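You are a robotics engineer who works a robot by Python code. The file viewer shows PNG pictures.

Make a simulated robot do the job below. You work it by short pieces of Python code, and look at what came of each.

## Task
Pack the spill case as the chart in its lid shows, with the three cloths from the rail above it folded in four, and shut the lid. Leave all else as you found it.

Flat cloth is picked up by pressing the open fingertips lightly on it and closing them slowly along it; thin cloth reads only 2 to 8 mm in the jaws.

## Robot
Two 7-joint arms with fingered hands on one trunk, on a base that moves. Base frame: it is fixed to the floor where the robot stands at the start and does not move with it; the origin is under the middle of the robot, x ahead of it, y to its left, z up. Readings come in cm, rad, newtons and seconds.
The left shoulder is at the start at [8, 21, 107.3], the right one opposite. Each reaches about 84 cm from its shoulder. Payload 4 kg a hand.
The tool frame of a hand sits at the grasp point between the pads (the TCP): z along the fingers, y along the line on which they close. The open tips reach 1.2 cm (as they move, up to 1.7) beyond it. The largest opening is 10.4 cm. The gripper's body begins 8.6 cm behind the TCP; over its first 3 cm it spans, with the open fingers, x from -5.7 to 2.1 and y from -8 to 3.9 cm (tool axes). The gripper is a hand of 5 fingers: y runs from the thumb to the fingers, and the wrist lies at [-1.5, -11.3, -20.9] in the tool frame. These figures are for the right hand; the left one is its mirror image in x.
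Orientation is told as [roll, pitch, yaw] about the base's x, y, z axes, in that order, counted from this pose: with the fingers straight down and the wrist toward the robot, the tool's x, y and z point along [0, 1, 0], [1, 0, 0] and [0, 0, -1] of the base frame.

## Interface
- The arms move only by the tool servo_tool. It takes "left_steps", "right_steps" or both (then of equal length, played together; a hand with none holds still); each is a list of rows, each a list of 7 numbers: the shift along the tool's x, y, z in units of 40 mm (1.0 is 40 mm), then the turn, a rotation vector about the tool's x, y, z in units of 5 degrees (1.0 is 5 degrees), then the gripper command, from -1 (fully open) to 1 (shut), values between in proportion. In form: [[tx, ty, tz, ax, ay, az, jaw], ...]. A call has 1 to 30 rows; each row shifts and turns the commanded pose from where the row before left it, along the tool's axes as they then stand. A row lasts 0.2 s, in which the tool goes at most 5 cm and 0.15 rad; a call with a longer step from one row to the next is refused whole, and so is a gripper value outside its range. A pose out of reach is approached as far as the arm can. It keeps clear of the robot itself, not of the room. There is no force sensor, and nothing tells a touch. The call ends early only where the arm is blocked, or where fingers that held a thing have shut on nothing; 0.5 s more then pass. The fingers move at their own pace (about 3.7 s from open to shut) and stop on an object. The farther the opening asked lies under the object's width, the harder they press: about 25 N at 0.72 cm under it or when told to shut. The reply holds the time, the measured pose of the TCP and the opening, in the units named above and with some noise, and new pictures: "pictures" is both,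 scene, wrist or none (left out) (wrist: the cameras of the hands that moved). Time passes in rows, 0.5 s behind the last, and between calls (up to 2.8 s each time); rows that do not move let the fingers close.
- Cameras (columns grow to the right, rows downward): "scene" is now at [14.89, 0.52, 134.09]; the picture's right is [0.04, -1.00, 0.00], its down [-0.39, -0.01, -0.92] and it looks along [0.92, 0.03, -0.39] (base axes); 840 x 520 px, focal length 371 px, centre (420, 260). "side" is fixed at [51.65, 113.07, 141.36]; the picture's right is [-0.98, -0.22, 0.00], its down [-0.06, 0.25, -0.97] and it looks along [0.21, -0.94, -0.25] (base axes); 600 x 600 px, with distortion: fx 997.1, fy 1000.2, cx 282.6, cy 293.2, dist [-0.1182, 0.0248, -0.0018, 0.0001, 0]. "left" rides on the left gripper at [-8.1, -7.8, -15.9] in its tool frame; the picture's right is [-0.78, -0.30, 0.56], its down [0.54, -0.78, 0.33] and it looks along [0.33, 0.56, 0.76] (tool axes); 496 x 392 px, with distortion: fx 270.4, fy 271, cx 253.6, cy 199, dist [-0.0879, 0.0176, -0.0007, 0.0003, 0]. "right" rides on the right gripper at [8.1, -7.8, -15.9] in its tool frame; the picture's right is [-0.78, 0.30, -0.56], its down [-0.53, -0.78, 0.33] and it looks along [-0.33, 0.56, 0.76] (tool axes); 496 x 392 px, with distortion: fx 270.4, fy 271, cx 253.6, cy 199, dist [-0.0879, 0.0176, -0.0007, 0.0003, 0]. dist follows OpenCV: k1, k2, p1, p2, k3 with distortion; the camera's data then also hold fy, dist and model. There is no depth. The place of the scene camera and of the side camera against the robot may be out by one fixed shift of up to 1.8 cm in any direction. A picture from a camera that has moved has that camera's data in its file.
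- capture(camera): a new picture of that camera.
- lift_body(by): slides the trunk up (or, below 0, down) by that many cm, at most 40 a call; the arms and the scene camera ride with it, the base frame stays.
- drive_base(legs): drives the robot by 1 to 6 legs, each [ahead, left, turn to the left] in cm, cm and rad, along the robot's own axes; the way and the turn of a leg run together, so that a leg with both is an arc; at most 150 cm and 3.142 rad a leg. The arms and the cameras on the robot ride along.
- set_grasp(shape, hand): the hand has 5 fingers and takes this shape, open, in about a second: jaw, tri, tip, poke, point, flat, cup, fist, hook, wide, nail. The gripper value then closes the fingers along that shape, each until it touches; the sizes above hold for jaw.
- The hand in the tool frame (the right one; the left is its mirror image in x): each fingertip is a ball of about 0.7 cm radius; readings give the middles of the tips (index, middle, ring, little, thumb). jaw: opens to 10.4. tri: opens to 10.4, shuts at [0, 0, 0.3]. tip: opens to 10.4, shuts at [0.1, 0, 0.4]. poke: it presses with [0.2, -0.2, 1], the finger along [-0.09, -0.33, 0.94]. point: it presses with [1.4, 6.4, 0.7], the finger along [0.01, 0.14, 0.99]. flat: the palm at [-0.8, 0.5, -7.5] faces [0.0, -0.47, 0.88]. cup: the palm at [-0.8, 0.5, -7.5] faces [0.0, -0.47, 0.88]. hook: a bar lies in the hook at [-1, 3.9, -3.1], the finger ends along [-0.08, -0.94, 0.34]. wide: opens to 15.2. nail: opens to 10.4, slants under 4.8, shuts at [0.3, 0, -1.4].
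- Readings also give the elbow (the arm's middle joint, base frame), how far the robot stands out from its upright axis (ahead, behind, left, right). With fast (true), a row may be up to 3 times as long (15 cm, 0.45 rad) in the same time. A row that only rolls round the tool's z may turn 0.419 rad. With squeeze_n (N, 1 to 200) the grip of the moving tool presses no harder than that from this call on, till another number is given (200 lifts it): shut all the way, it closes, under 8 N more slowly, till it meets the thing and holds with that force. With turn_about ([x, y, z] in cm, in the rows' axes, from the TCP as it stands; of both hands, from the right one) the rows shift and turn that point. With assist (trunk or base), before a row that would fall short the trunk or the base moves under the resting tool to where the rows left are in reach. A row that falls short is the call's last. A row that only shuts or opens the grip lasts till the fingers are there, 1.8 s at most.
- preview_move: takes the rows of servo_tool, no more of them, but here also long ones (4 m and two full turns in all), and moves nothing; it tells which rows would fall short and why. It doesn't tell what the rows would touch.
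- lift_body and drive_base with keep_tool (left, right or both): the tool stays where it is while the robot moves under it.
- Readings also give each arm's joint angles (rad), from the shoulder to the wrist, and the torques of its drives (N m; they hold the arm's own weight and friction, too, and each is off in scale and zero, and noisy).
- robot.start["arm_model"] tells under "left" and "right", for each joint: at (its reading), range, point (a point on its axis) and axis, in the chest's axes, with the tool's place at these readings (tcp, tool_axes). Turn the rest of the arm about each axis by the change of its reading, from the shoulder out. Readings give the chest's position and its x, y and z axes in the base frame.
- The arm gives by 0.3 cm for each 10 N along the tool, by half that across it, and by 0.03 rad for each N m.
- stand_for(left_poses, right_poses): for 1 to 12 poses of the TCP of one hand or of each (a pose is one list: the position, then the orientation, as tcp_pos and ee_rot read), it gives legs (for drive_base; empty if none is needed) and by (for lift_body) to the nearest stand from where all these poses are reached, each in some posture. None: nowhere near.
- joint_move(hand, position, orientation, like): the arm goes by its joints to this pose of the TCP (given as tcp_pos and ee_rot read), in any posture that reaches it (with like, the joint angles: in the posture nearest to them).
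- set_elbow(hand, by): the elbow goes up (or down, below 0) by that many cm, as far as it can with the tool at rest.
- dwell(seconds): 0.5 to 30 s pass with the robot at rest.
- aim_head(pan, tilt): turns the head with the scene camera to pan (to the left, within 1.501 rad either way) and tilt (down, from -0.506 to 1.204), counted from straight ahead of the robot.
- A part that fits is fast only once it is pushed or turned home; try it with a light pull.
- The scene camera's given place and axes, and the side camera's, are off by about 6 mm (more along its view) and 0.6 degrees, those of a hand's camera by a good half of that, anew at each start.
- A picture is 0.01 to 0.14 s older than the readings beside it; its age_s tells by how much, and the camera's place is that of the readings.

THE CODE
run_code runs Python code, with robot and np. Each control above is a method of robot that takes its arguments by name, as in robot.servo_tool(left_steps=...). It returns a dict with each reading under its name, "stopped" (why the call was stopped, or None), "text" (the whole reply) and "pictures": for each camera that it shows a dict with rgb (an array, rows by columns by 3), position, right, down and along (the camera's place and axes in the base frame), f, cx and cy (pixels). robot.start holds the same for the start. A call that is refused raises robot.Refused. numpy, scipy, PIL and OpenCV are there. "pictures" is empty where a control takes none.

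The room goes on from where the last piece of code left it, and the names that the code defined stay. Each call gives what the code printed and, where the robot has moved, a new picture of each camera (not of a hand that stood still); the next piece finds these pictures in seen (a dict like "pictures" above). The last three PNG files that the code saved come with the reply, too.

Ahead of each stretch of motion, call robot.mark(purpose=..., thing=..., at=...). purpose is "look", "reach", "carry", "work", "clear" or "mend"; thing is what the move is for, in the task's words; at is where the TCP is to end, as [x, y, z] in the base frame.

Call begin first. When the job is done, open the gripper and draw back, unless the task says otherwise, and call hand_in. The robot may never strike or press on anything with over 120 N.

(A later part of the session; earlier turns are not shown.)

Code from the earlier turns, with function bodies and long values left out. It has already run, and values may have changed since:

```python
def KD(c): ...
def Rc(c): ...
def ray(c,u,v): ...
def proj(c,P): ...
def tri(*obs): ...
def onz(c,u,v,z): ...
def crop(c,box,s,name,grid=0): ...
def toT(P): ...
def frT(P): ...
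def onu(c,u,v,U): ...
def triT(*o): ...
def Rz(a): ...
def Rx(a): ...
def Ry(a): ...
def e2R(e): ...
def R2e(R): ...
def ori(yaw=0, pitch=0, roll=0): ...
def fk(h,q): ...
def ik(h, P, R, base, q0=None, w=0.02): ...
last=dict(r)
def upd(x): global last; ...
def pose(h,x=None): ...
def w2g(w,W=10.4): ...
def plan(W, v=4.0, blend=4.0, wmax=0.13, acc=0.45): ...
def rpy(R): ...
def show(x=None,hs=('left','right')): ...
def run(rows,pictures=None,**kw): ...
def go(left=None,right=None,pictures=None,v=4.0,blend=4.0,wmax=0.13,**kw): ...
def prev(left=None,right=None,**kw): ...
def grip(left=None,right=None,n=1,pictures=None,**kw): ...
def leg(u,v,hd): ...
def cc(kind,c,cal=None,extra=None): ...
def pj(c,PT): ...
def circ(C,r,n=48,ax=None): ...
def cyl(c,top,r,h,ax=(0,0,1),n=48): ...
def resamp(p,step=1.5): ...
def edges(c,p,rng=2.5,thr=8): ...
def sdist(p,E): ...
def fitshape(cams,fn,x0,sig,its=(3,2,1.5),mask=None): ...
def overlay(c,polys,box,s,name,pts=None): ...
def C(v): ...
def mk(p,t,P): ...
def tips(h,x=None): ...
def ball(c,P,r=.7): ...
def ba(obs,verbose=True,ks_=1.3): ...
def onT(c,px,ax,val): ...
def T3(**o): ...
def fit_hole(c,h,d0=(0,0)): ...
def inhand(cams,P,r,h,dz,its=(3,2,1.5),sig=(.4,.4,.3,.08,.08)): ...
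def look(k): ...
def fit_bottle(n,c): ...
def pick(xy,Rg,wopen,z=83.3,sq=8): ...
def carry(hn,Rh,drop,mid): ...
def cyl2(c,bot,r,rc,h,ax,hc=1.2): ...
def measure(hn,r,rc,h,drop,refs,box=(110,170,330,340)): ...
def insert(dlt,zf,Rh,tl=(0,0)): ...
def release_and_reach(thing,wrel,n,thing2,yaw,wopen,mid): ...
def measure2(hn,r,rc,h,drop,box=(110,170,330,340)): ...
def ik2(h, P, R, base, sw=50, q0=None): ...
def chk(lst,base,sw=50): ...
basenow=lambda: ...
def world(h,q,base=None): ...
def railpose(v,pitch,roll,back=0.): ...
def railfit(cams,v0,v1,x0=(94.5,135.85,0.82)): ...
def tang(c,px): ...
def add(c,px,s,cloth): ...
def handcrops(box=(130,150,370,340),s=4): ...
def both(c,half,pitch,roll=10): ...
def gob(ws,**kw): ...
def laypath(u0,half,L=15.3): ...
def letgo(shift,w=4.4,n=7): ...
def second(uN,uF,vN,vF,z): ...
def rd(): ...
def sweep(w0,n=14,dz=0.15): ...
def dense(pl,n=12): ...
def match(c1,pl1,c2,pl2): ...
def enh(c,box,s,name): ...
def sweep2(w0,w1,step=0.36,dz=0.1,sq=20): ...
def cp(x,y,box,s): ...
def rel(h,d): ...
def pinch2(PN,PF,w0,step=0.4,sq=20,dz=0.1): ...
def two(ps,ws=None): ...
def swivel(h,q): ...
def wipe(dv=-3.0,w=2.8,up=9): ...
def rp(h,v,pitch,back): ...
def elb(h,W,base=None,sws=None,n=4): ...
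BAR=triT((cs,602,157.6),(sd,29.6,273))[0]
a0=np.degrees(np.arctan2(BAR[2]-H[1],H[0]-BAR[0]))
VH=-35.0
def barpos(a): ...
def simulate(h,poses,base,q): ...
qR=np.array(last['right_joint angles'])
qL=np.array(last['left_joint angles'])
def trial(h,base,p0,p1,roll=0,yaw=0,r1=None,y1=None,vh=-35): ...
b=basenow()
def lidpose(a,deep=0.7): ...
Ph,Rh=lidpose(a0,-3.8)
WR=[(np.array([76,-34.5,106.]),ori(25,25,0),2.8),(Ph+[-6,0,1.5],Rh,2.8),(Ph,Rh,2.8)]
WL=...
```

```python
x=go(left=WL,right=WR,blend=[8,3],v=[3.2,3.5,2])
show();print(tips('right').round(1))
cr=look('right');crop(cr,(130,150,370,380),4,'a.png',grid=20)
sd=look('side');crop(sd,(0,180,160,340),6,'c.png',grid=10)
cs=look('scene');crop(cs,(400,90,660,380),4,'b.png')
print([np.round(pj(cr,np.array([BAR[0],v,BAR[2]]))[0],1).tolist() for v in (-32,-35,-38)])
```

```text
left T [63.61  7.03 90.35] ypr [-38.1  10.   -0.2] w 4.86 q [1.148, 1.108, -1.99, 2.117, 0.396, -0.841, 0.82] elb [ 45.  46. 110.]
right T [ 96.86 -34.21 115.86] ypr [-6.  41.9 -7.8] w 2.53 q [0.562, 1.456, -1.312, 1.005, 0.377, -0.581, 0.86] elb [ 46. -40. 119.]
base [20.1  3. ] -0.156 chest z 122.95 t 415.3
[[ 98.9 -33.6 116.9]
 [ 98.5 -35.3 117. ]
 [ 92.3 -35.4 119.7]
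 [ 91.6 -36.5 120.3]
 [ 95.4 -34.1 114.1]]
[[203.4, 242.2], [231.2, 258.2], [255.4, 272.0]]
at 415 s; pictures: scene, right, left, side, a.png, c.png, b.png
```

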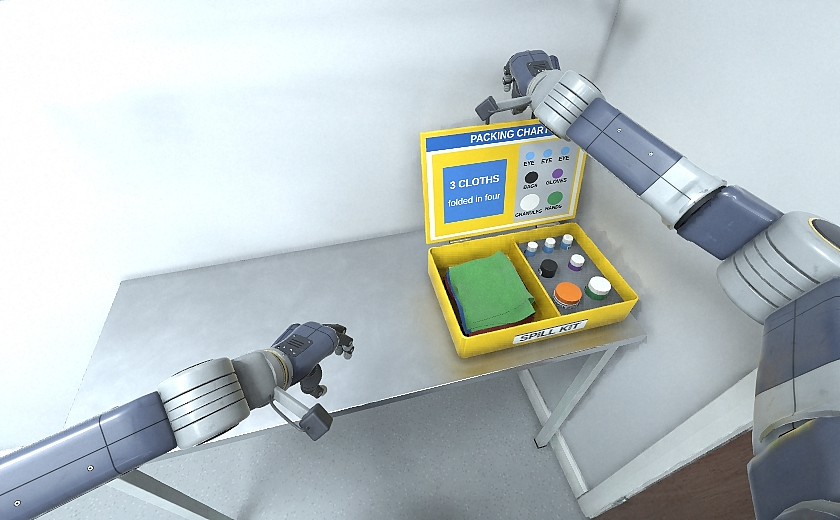

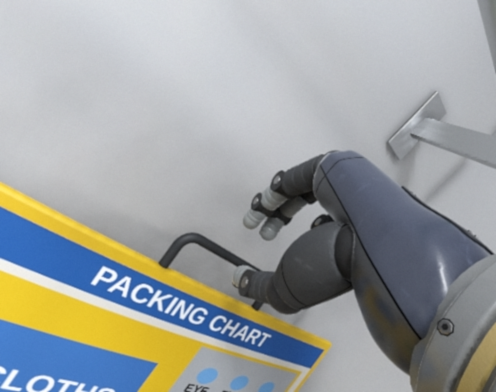

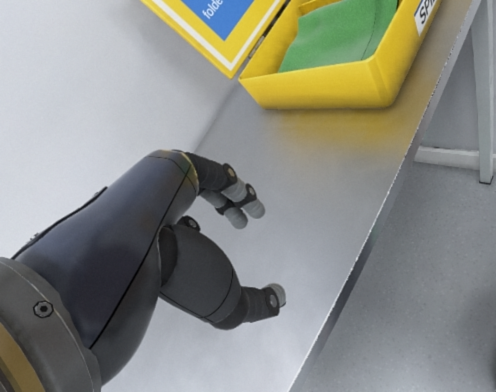

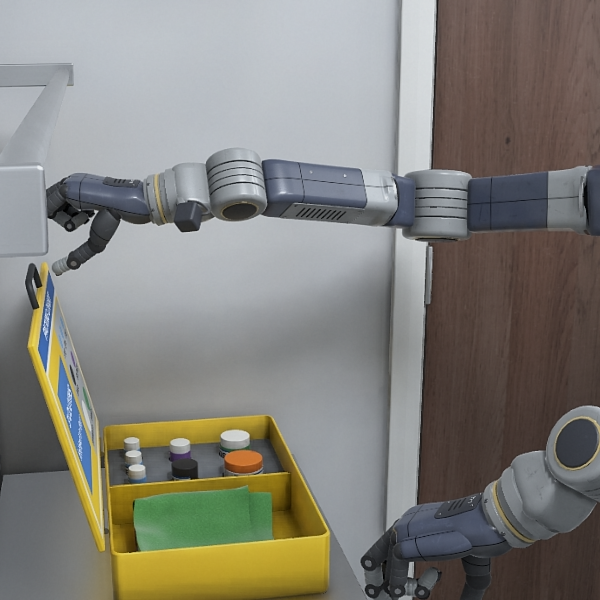

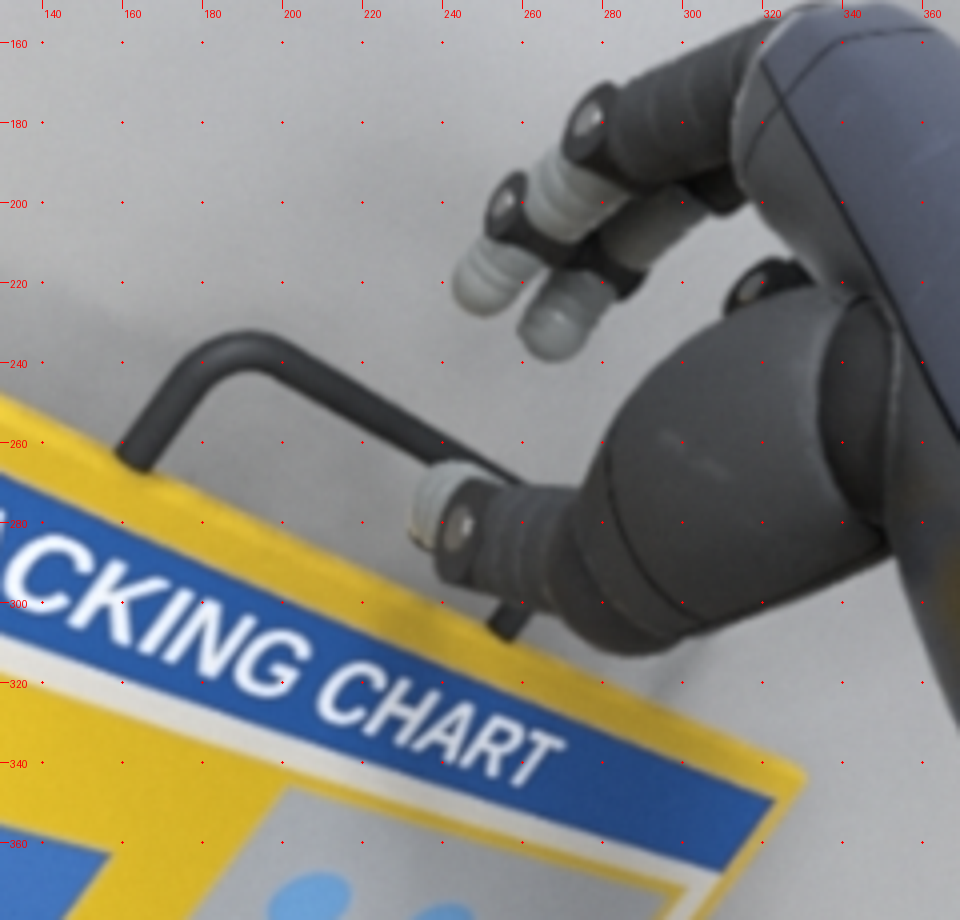

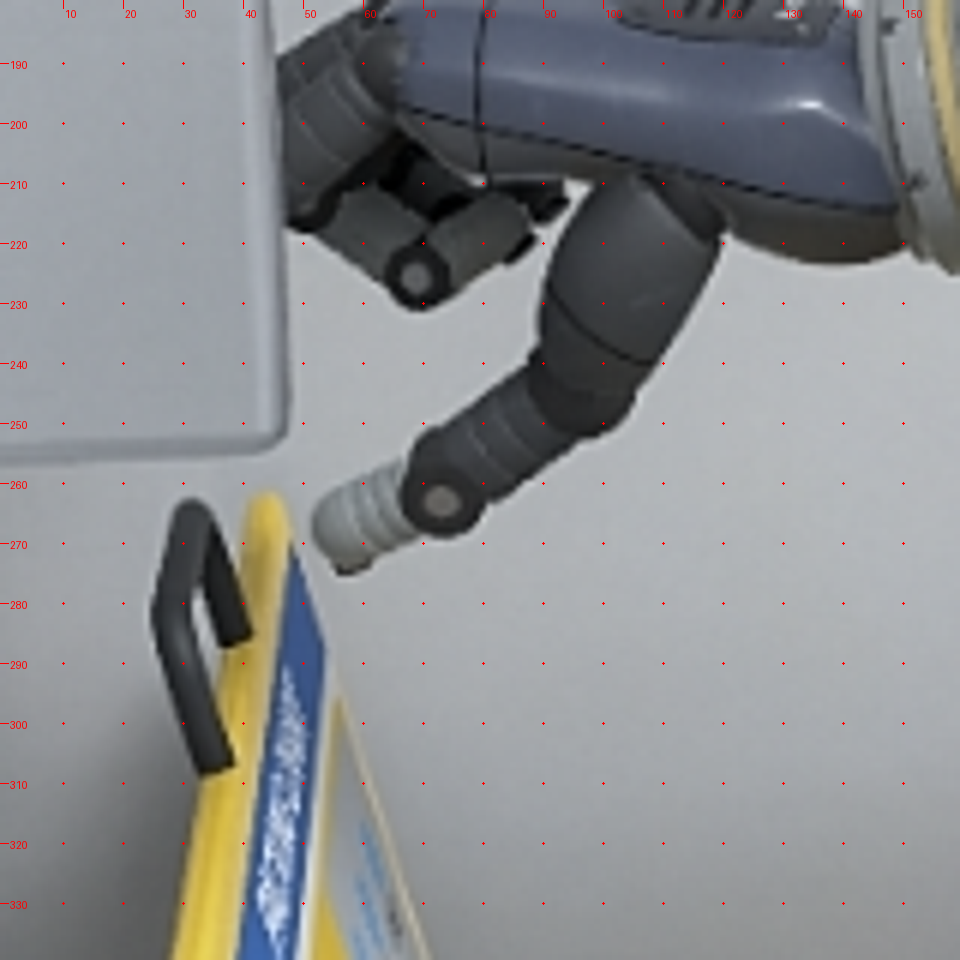

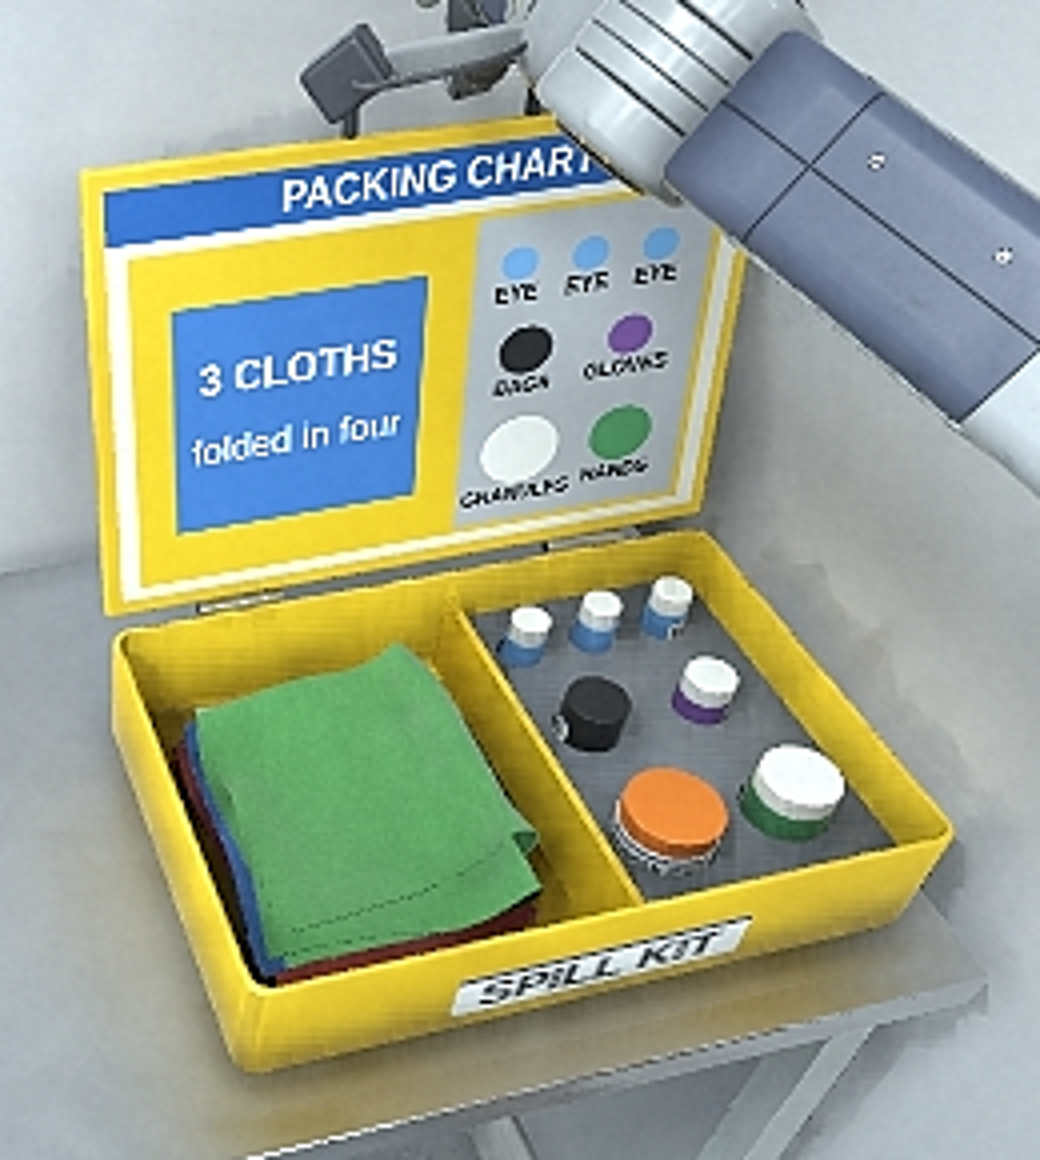

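```python
P,R=lidpose(a0,0.75)
mk('reach','lid of the spill case',P)
x=go(right=[(P+toT(R[:,1])*0.15,R,2.0)],v=1.2)
x=grip(right=0,squeeze_n=10)
show(hs=('right',));print(x['right_fingertips'])
cr=look('right');crop(cr,(130,150,370,380),4,'a.png',grid=20)
sd=look('side');crop(sd,(0,220,100,340),8,'c.png',grid=10)
W=[(*lidpose(a,0.75),None) for a in np.linspace(a0,0,15)[1:]]
elb('right',W,n=1);x=prev(right=W,v=2.2,blend=2)
```

```text
right T [ 99.7  -35.22 112.56] ypr [-5.5 42.1 -8.5] w 0.06 q [0.469, 1.414, -1.304, 0.805, 0.319, -0.45, 0.859] elb [ 48. -38. 118.]
base [20.1  3. ] -0.156 chest z 122.94 t 418.0
[[0.73, 0.29, 0.44], [-0.89, 0.29, 0.25], [-2.52, -0.61, -5.85], [-3.61, -0.86, -6.53], [-0.02, -0.65, 0.1]]
right sw 72 elbow v ['-39.8', '-42.1', '-43.8', '-45.2', '-46.2', '-46.8', '-47.1', '-47.0', '-46.5', '-45.8', '-44.9', '-44.0', '-43.1', '-42.3']
right sw 90 elbow v ['-40.6', '-42.9', '-44.8', '-46.2', '-47.3', '-48.1', '-48.6', '-48.8', '-48.7', '-48.5', '-48.0', '-47.5', '-46.9', '-46.2']
25 rows: every row is in reach
right fingertips at the last pose, as now bent (base frame): [[72.6, -5.6, 85.1], [73.0, -7.3, 85.3], [69.6, -9.1, 90.4], [69.4, -10.2, 91.0], [72.0, -6.7, 84.8]]
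at 418 s; pictures: scene, right, side, a.png, c.png
```

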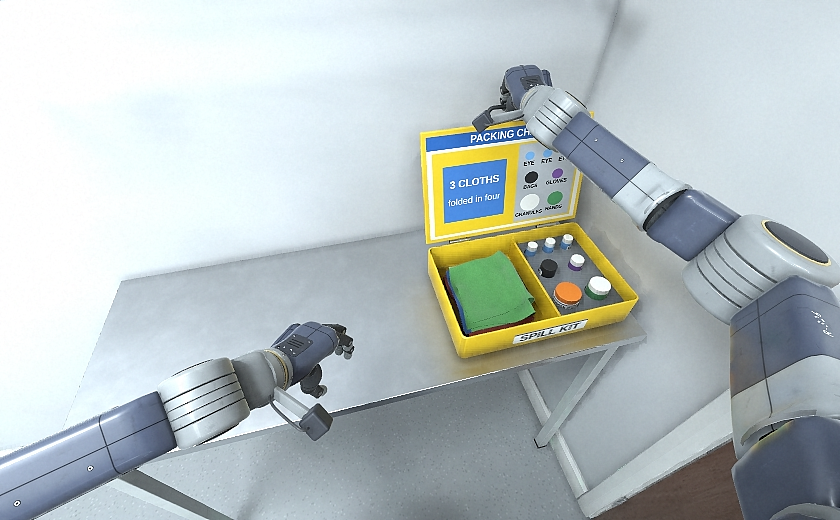

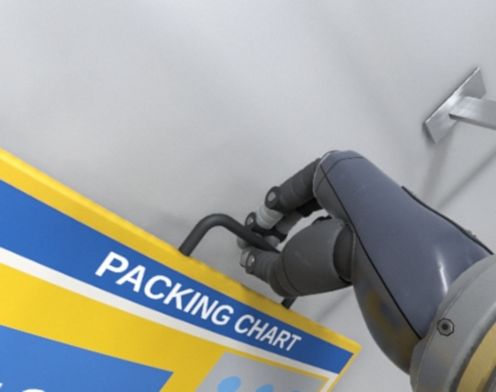

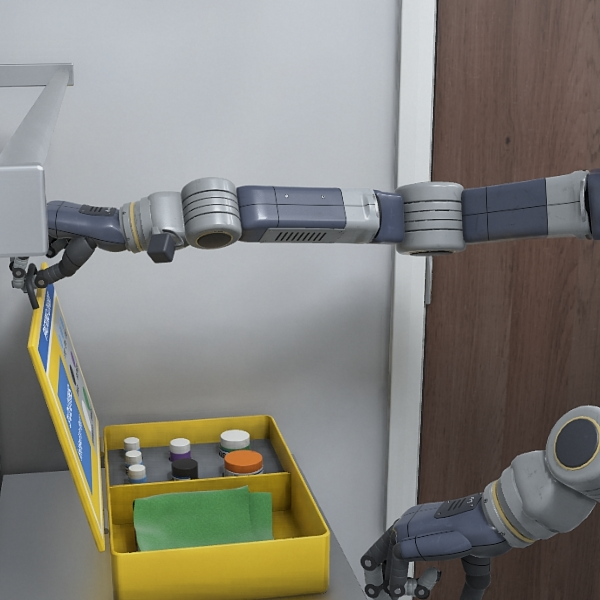

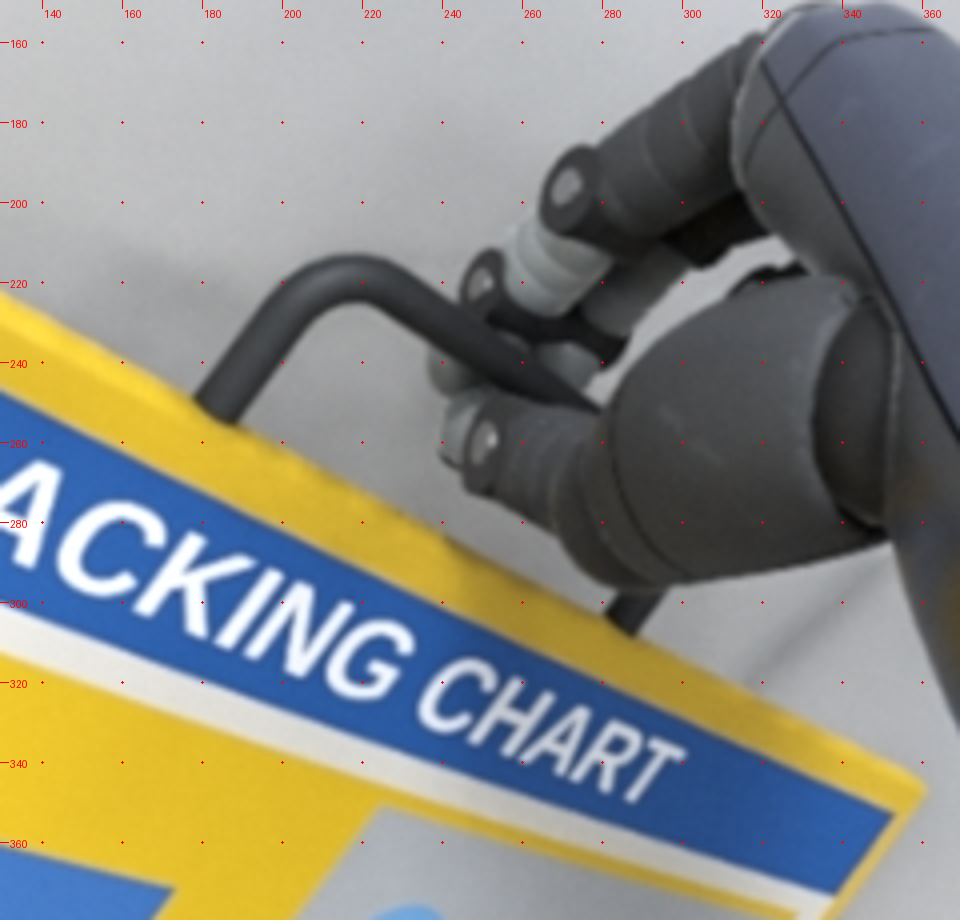

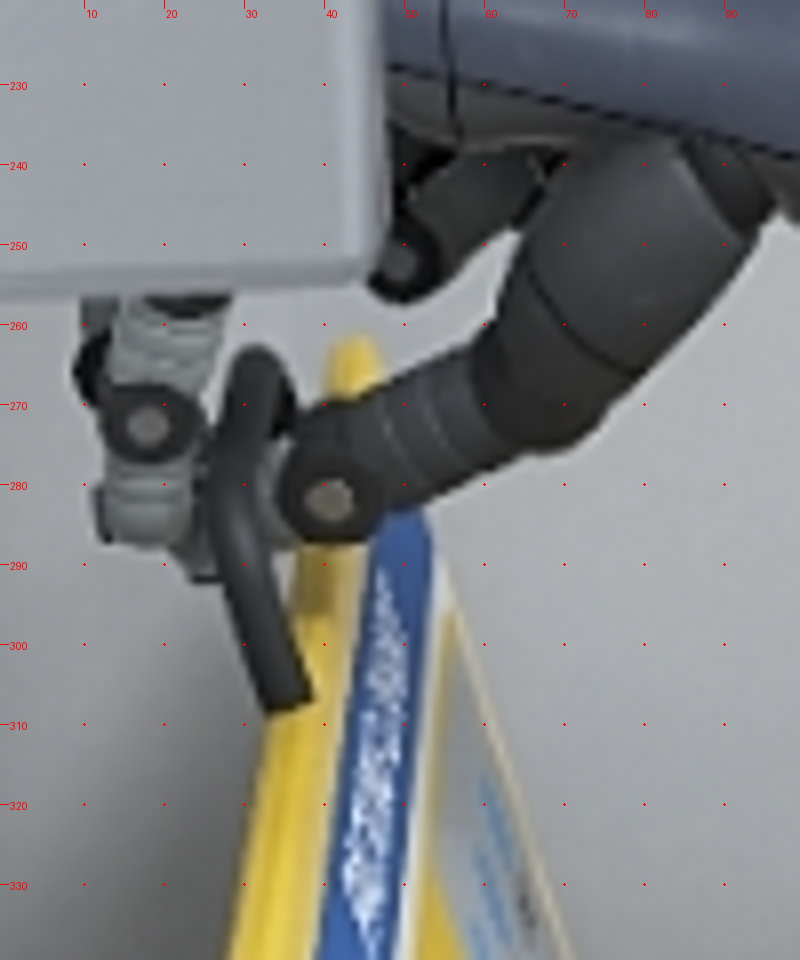

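```python
mk('work','lid of the spill case',lidpose(0.5,0.75)[0])
W=[(*lidpose(a,0.75),None) for a in np.linspace(a0,45,9)[1:]]
x=go(right=W,v=2.0,blend=2)
show(hs=('right',));print(x['right_fingertips'],x['right_joint torques'])
cr=look('right');crop(cr,(130,150,370,380),4,'a.png',grid=20)
sd=look('side');crop(sd,(80,300,400,600),3,'c.png',grid=20)
```

```text
right T [ 72.39 -35.03 105.55] ypr [-6.4 33.9 -7.5] w 0.0 q [1.316, 1.143, -1.548, 1.981, 0.248, -0.855, 0.873] elb [ 26. -46. 110.]
base [20.1  3. ] -0.156 chest z 122.95 t 421.7
[[0.73, 0.29, 0.44], [-0.84, 0.41, 0.29], [-2.53, -0.45, -6.6], [-3.75, -0.59, -7.04], [-0.02, -0.51, 0.17]] [1.5, 8.2, 6.15, 4.41, -1.42, 0.88, 0.02]
at 422 s; pictures: scene, right, side, a.png, c.png
```

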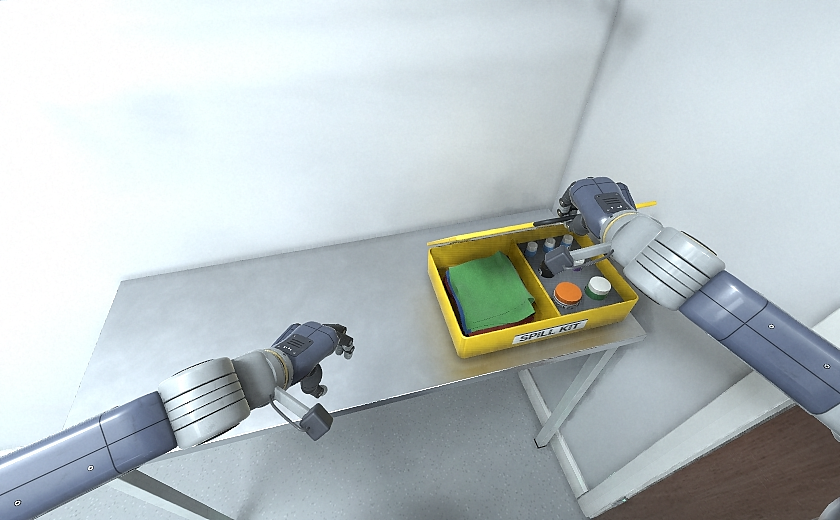

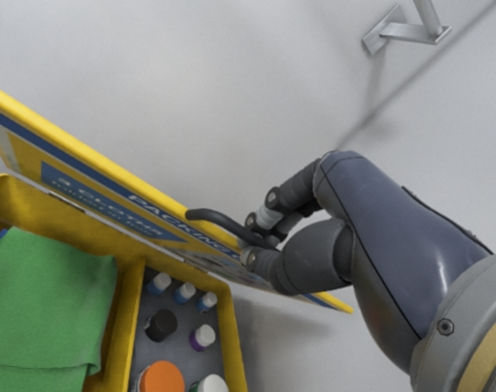

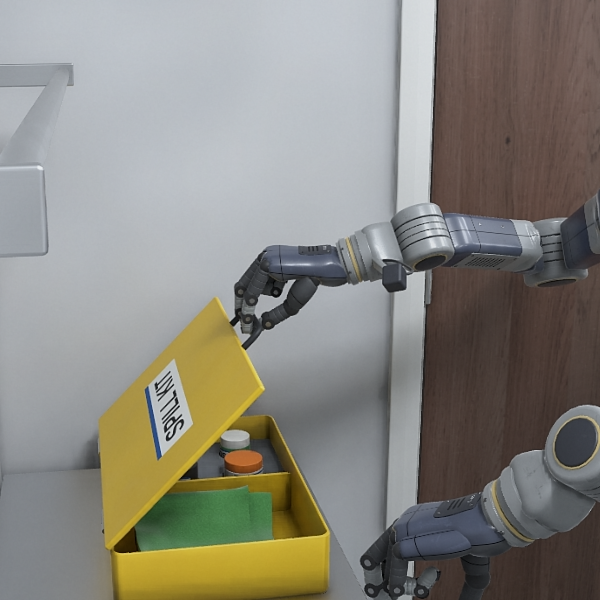

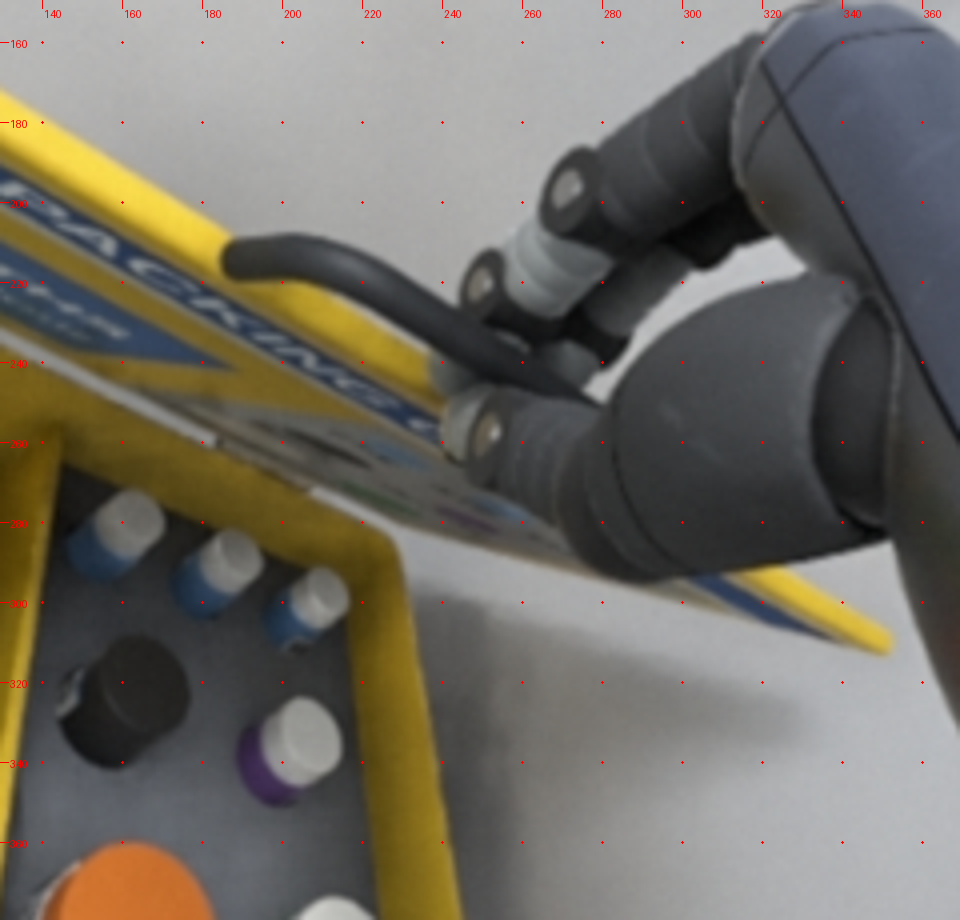

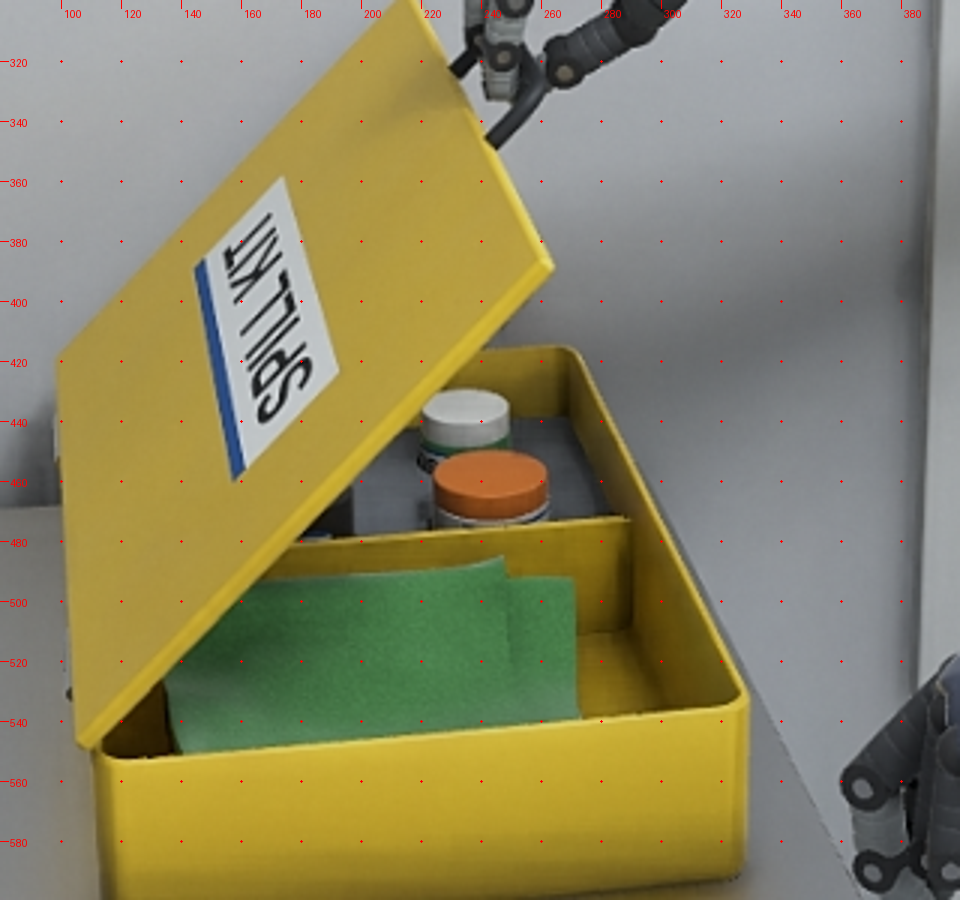

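```python
W=[(*lidpose(a,0.75),None) for a in (38,30,22,14,7,3,0.2)]
x=go(right=W,v=[2,2,2,1.8,1.2,0.7,0.4],blend=2)
show(hs=('right',));print(x['right_fingertips'],x['right_joint torques'])
cr=look('right');crop(cr,(130,150,370,380),4,'a.png',grid=20)
sd=look('side');crop(sd,(80,390,380,600),4,'c.png',grid=20)
cs=look('scene');crop(cs,(400,190,680,400),4,'b.png')
```

```text
right T [ 63.68 -35.15  85.14] ypr [-5.9 28.3 -8.4] w 0.0 q [1.752, 0.857, -2.169, 1.827, -0.445, -0.501, 1.171] elb [ 16. -41. 104.]
base [20.1  3. ] -0.156 chest z 122.93 t 425.8
[[0.91, 0.35, 0.45], [-0.95, 0.24, 0.3], [-2.49, -0.4, -6.5], [-3.68, -0.65, -7.06], [0.02, -0.39, 0.15]] [0.51, 4.38, 3.64, 4.53, -0.68, 0.24, 0.0]
at 426 s; pictures: scene, right, side, a.png, c.png, b.png
```

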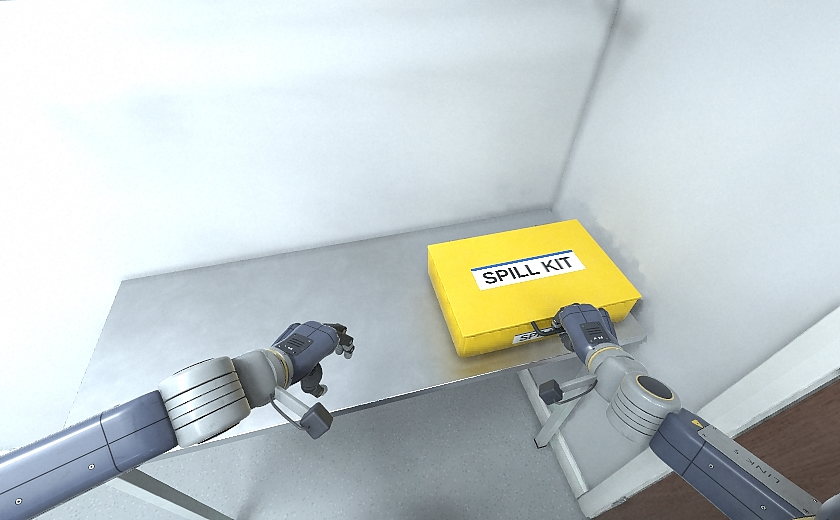

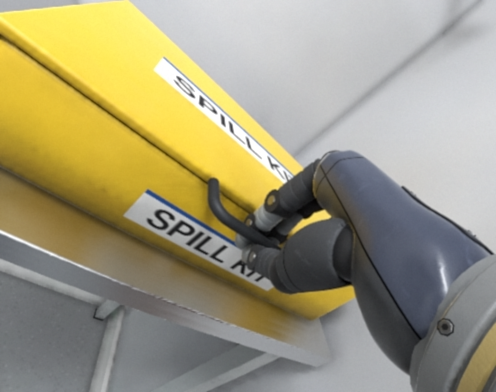

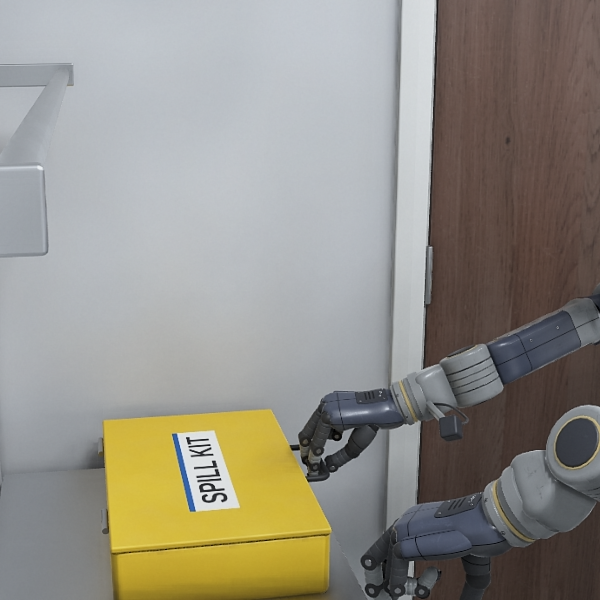

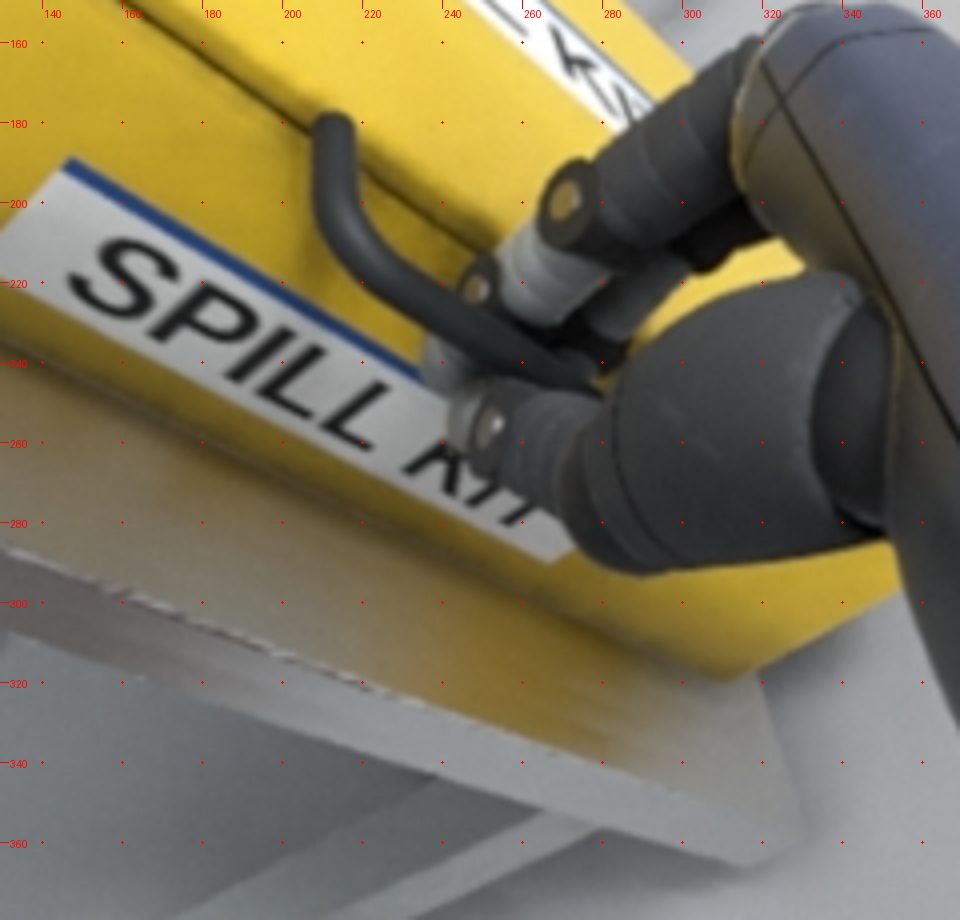

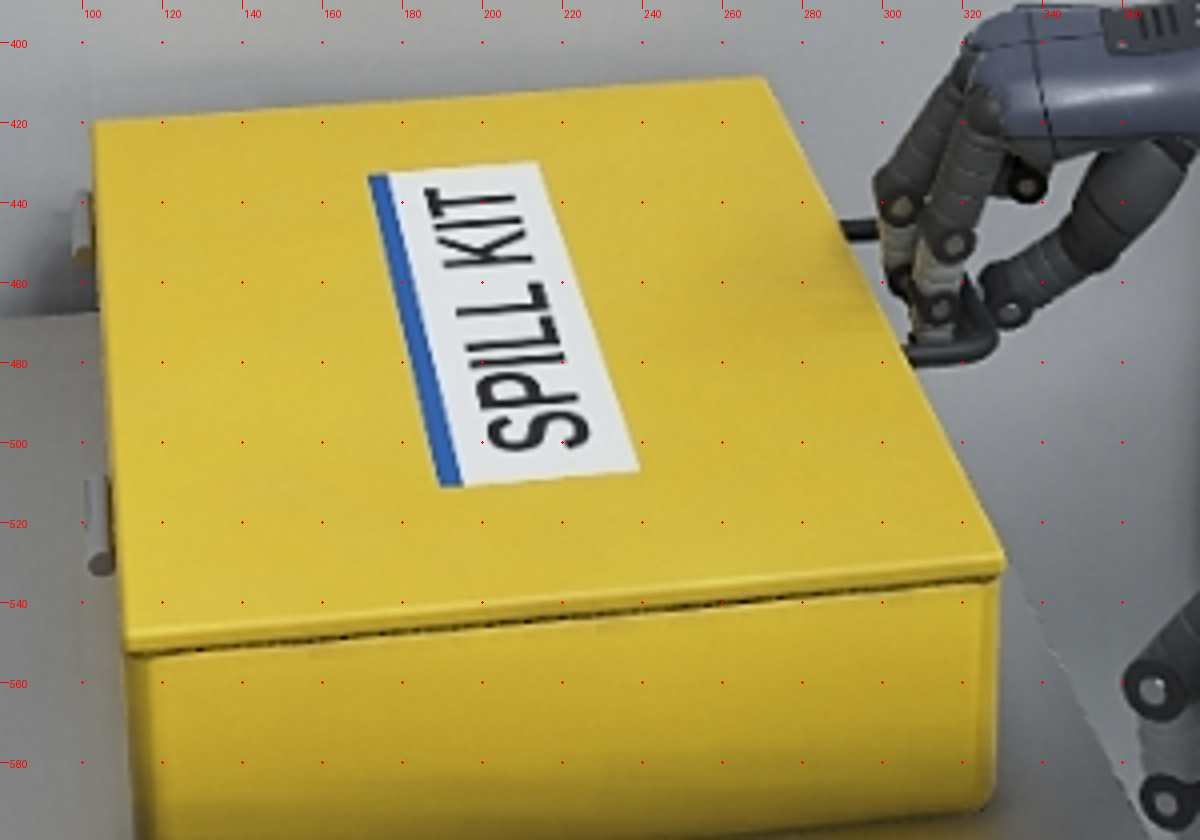

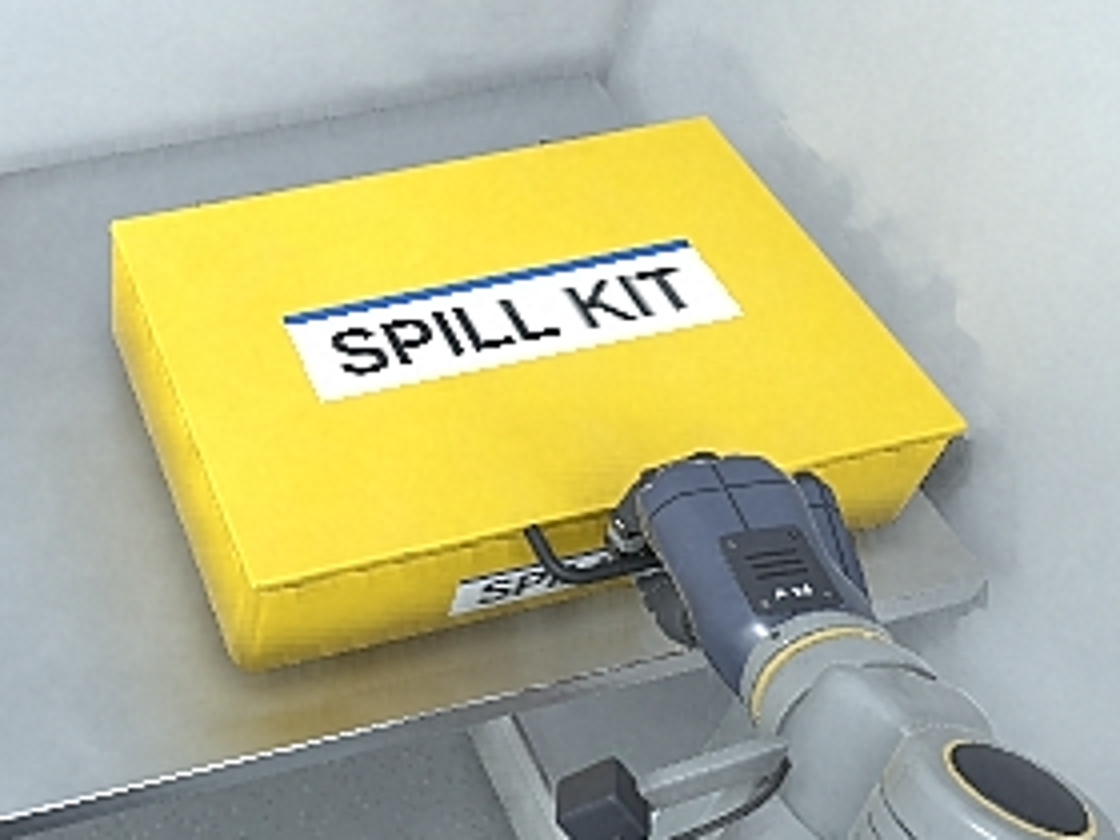

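```python
P,R=pose('right');zt=toT(R[:,2]);yt=toT(R[:,1])
mk('clear','lid of the spill case',[60,-27,99])
rows=[[0,-0.06/4,0,0,0,0,w2g(w)] for w in (0.8,1.4,2.0,2.1,2.1)]
x=run({'right':rows})
show(hs=('right',));print(x['right_fingertips'])
P,R=pose('right')
W=[(P-zt*3.5,R,2.1),(P-zt*6+[0,1.5,1],R,4.5),(np.array([60.5,-27,99.]),ori(-6,22,-8),7.0)]
x=prev(right=W,v=[1.0,1.5,2.0],blend=1.5)
if 'every row is in reach' in x['text'] and last['right_width']>1.5:
    x=go(right=W,v=[1.0,1.5,2.0],blend=1.5)
show()
sd=look('side');crop(sd,(80,390,380,600),4,'c.png',grid=20)
cs=look('scene');crop(cs,(400,190,680,400),4,'b.png')
```

```text
right T [ 63.29 -35.11  85.09] ypr [-5.9 28.5 -8.5] w 2.14 q [1.744, 0.881, -2.196, 1.829, -0.499, -0.515, 1.248] elb [ 16. -41. 105.]
base [20.1  3. ] -0.156 chest z 122.97 t 428.2
[[0.91, 1.7, 0.36], [-0.86, 1.86, 0.45], [-2.6, -0.74, -5.62], [-3.66, -0.92, -6.2], [0.03, -1.82, 0.26]]
12 rows: every row is in reach
right fingertips at the last pose, as now bent (base frame): [[67.9, 0.8, 99.0], [68.5, -0.9, 99.3], [64.3, -3.0, 104.1], [64.2, -4.1, 104.7], [65.0, -1.1, 97.9]]
left T [63.59  6.98 90.37] ypr [-38.1  10.   -0.3] w 4.86 q [1.145, 1.108, -1.986, 2.114, 0.4, -0.841, 0.82] elb [ 45.  46. 110.]
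right T [ 60.73 -27.04  98.88] ypr [-6.2 21.5 -7.6] w 7.04 q [1.398, 1.199, -1.915, 2.327, 0.108, -1.157, 1.133] elb [ 24. -47. 113.]
base [20.1  3. ] -0.156 chest z 122.95 t 431.0
at 431 s; pictures: scene, right, side, c.png, b.png
```

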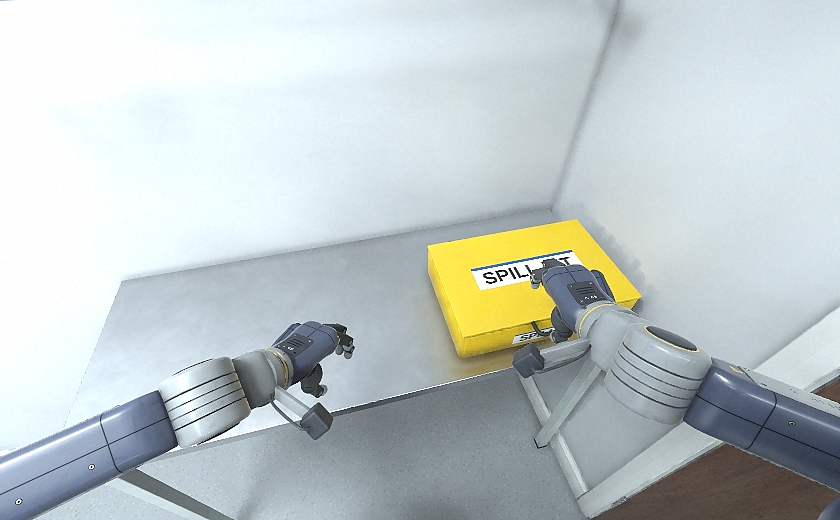

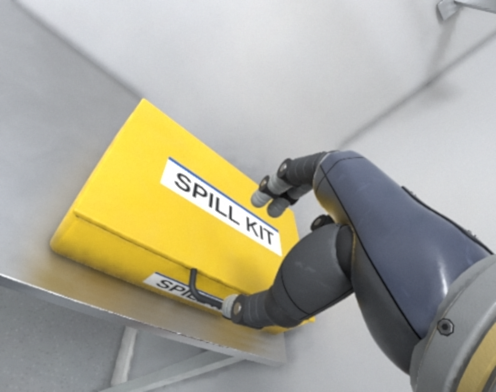

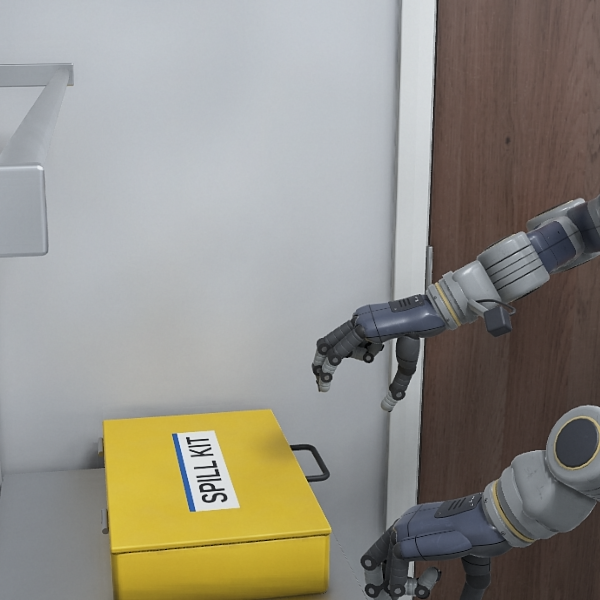

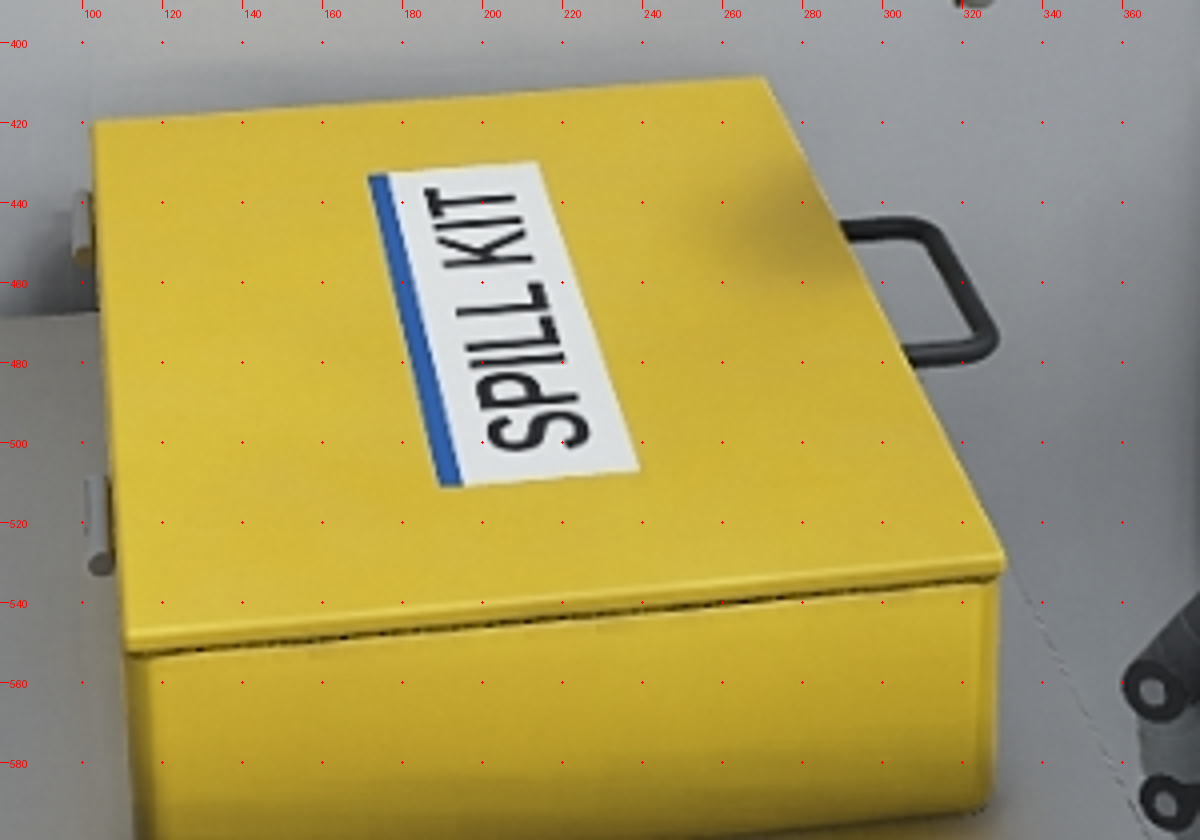

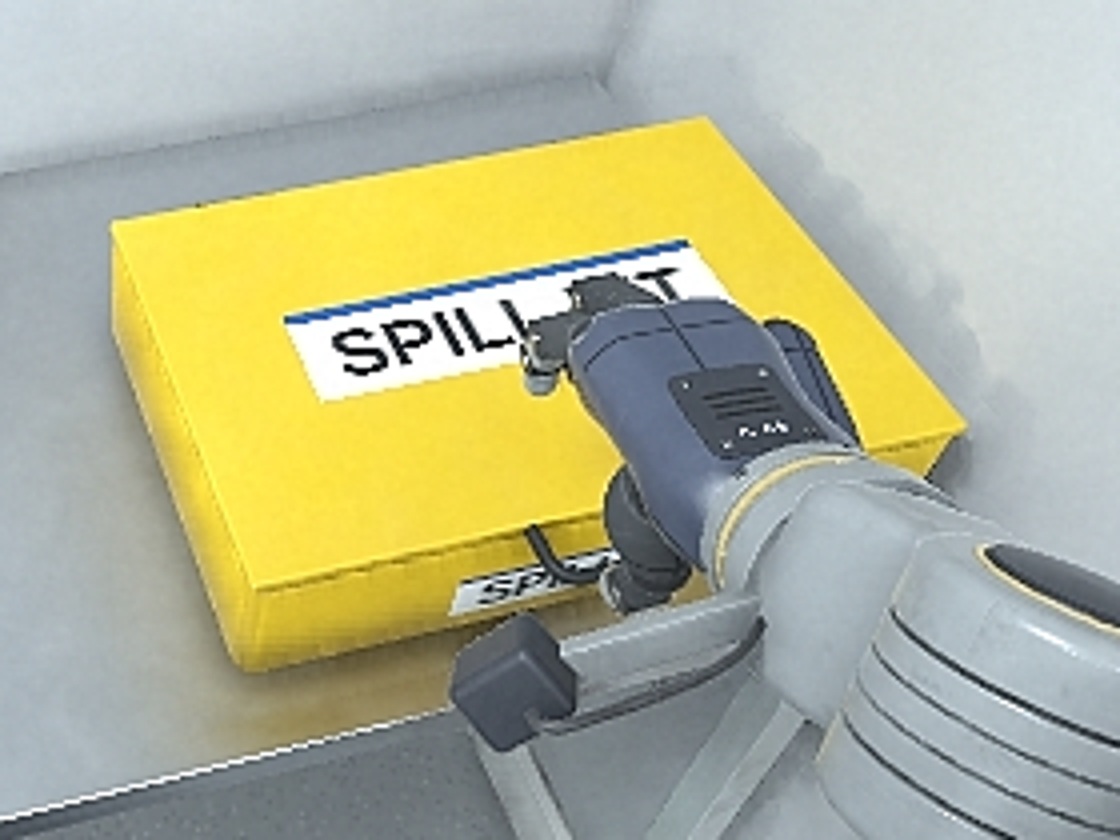

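Request:
hand_in()

```text
Handed in.
```

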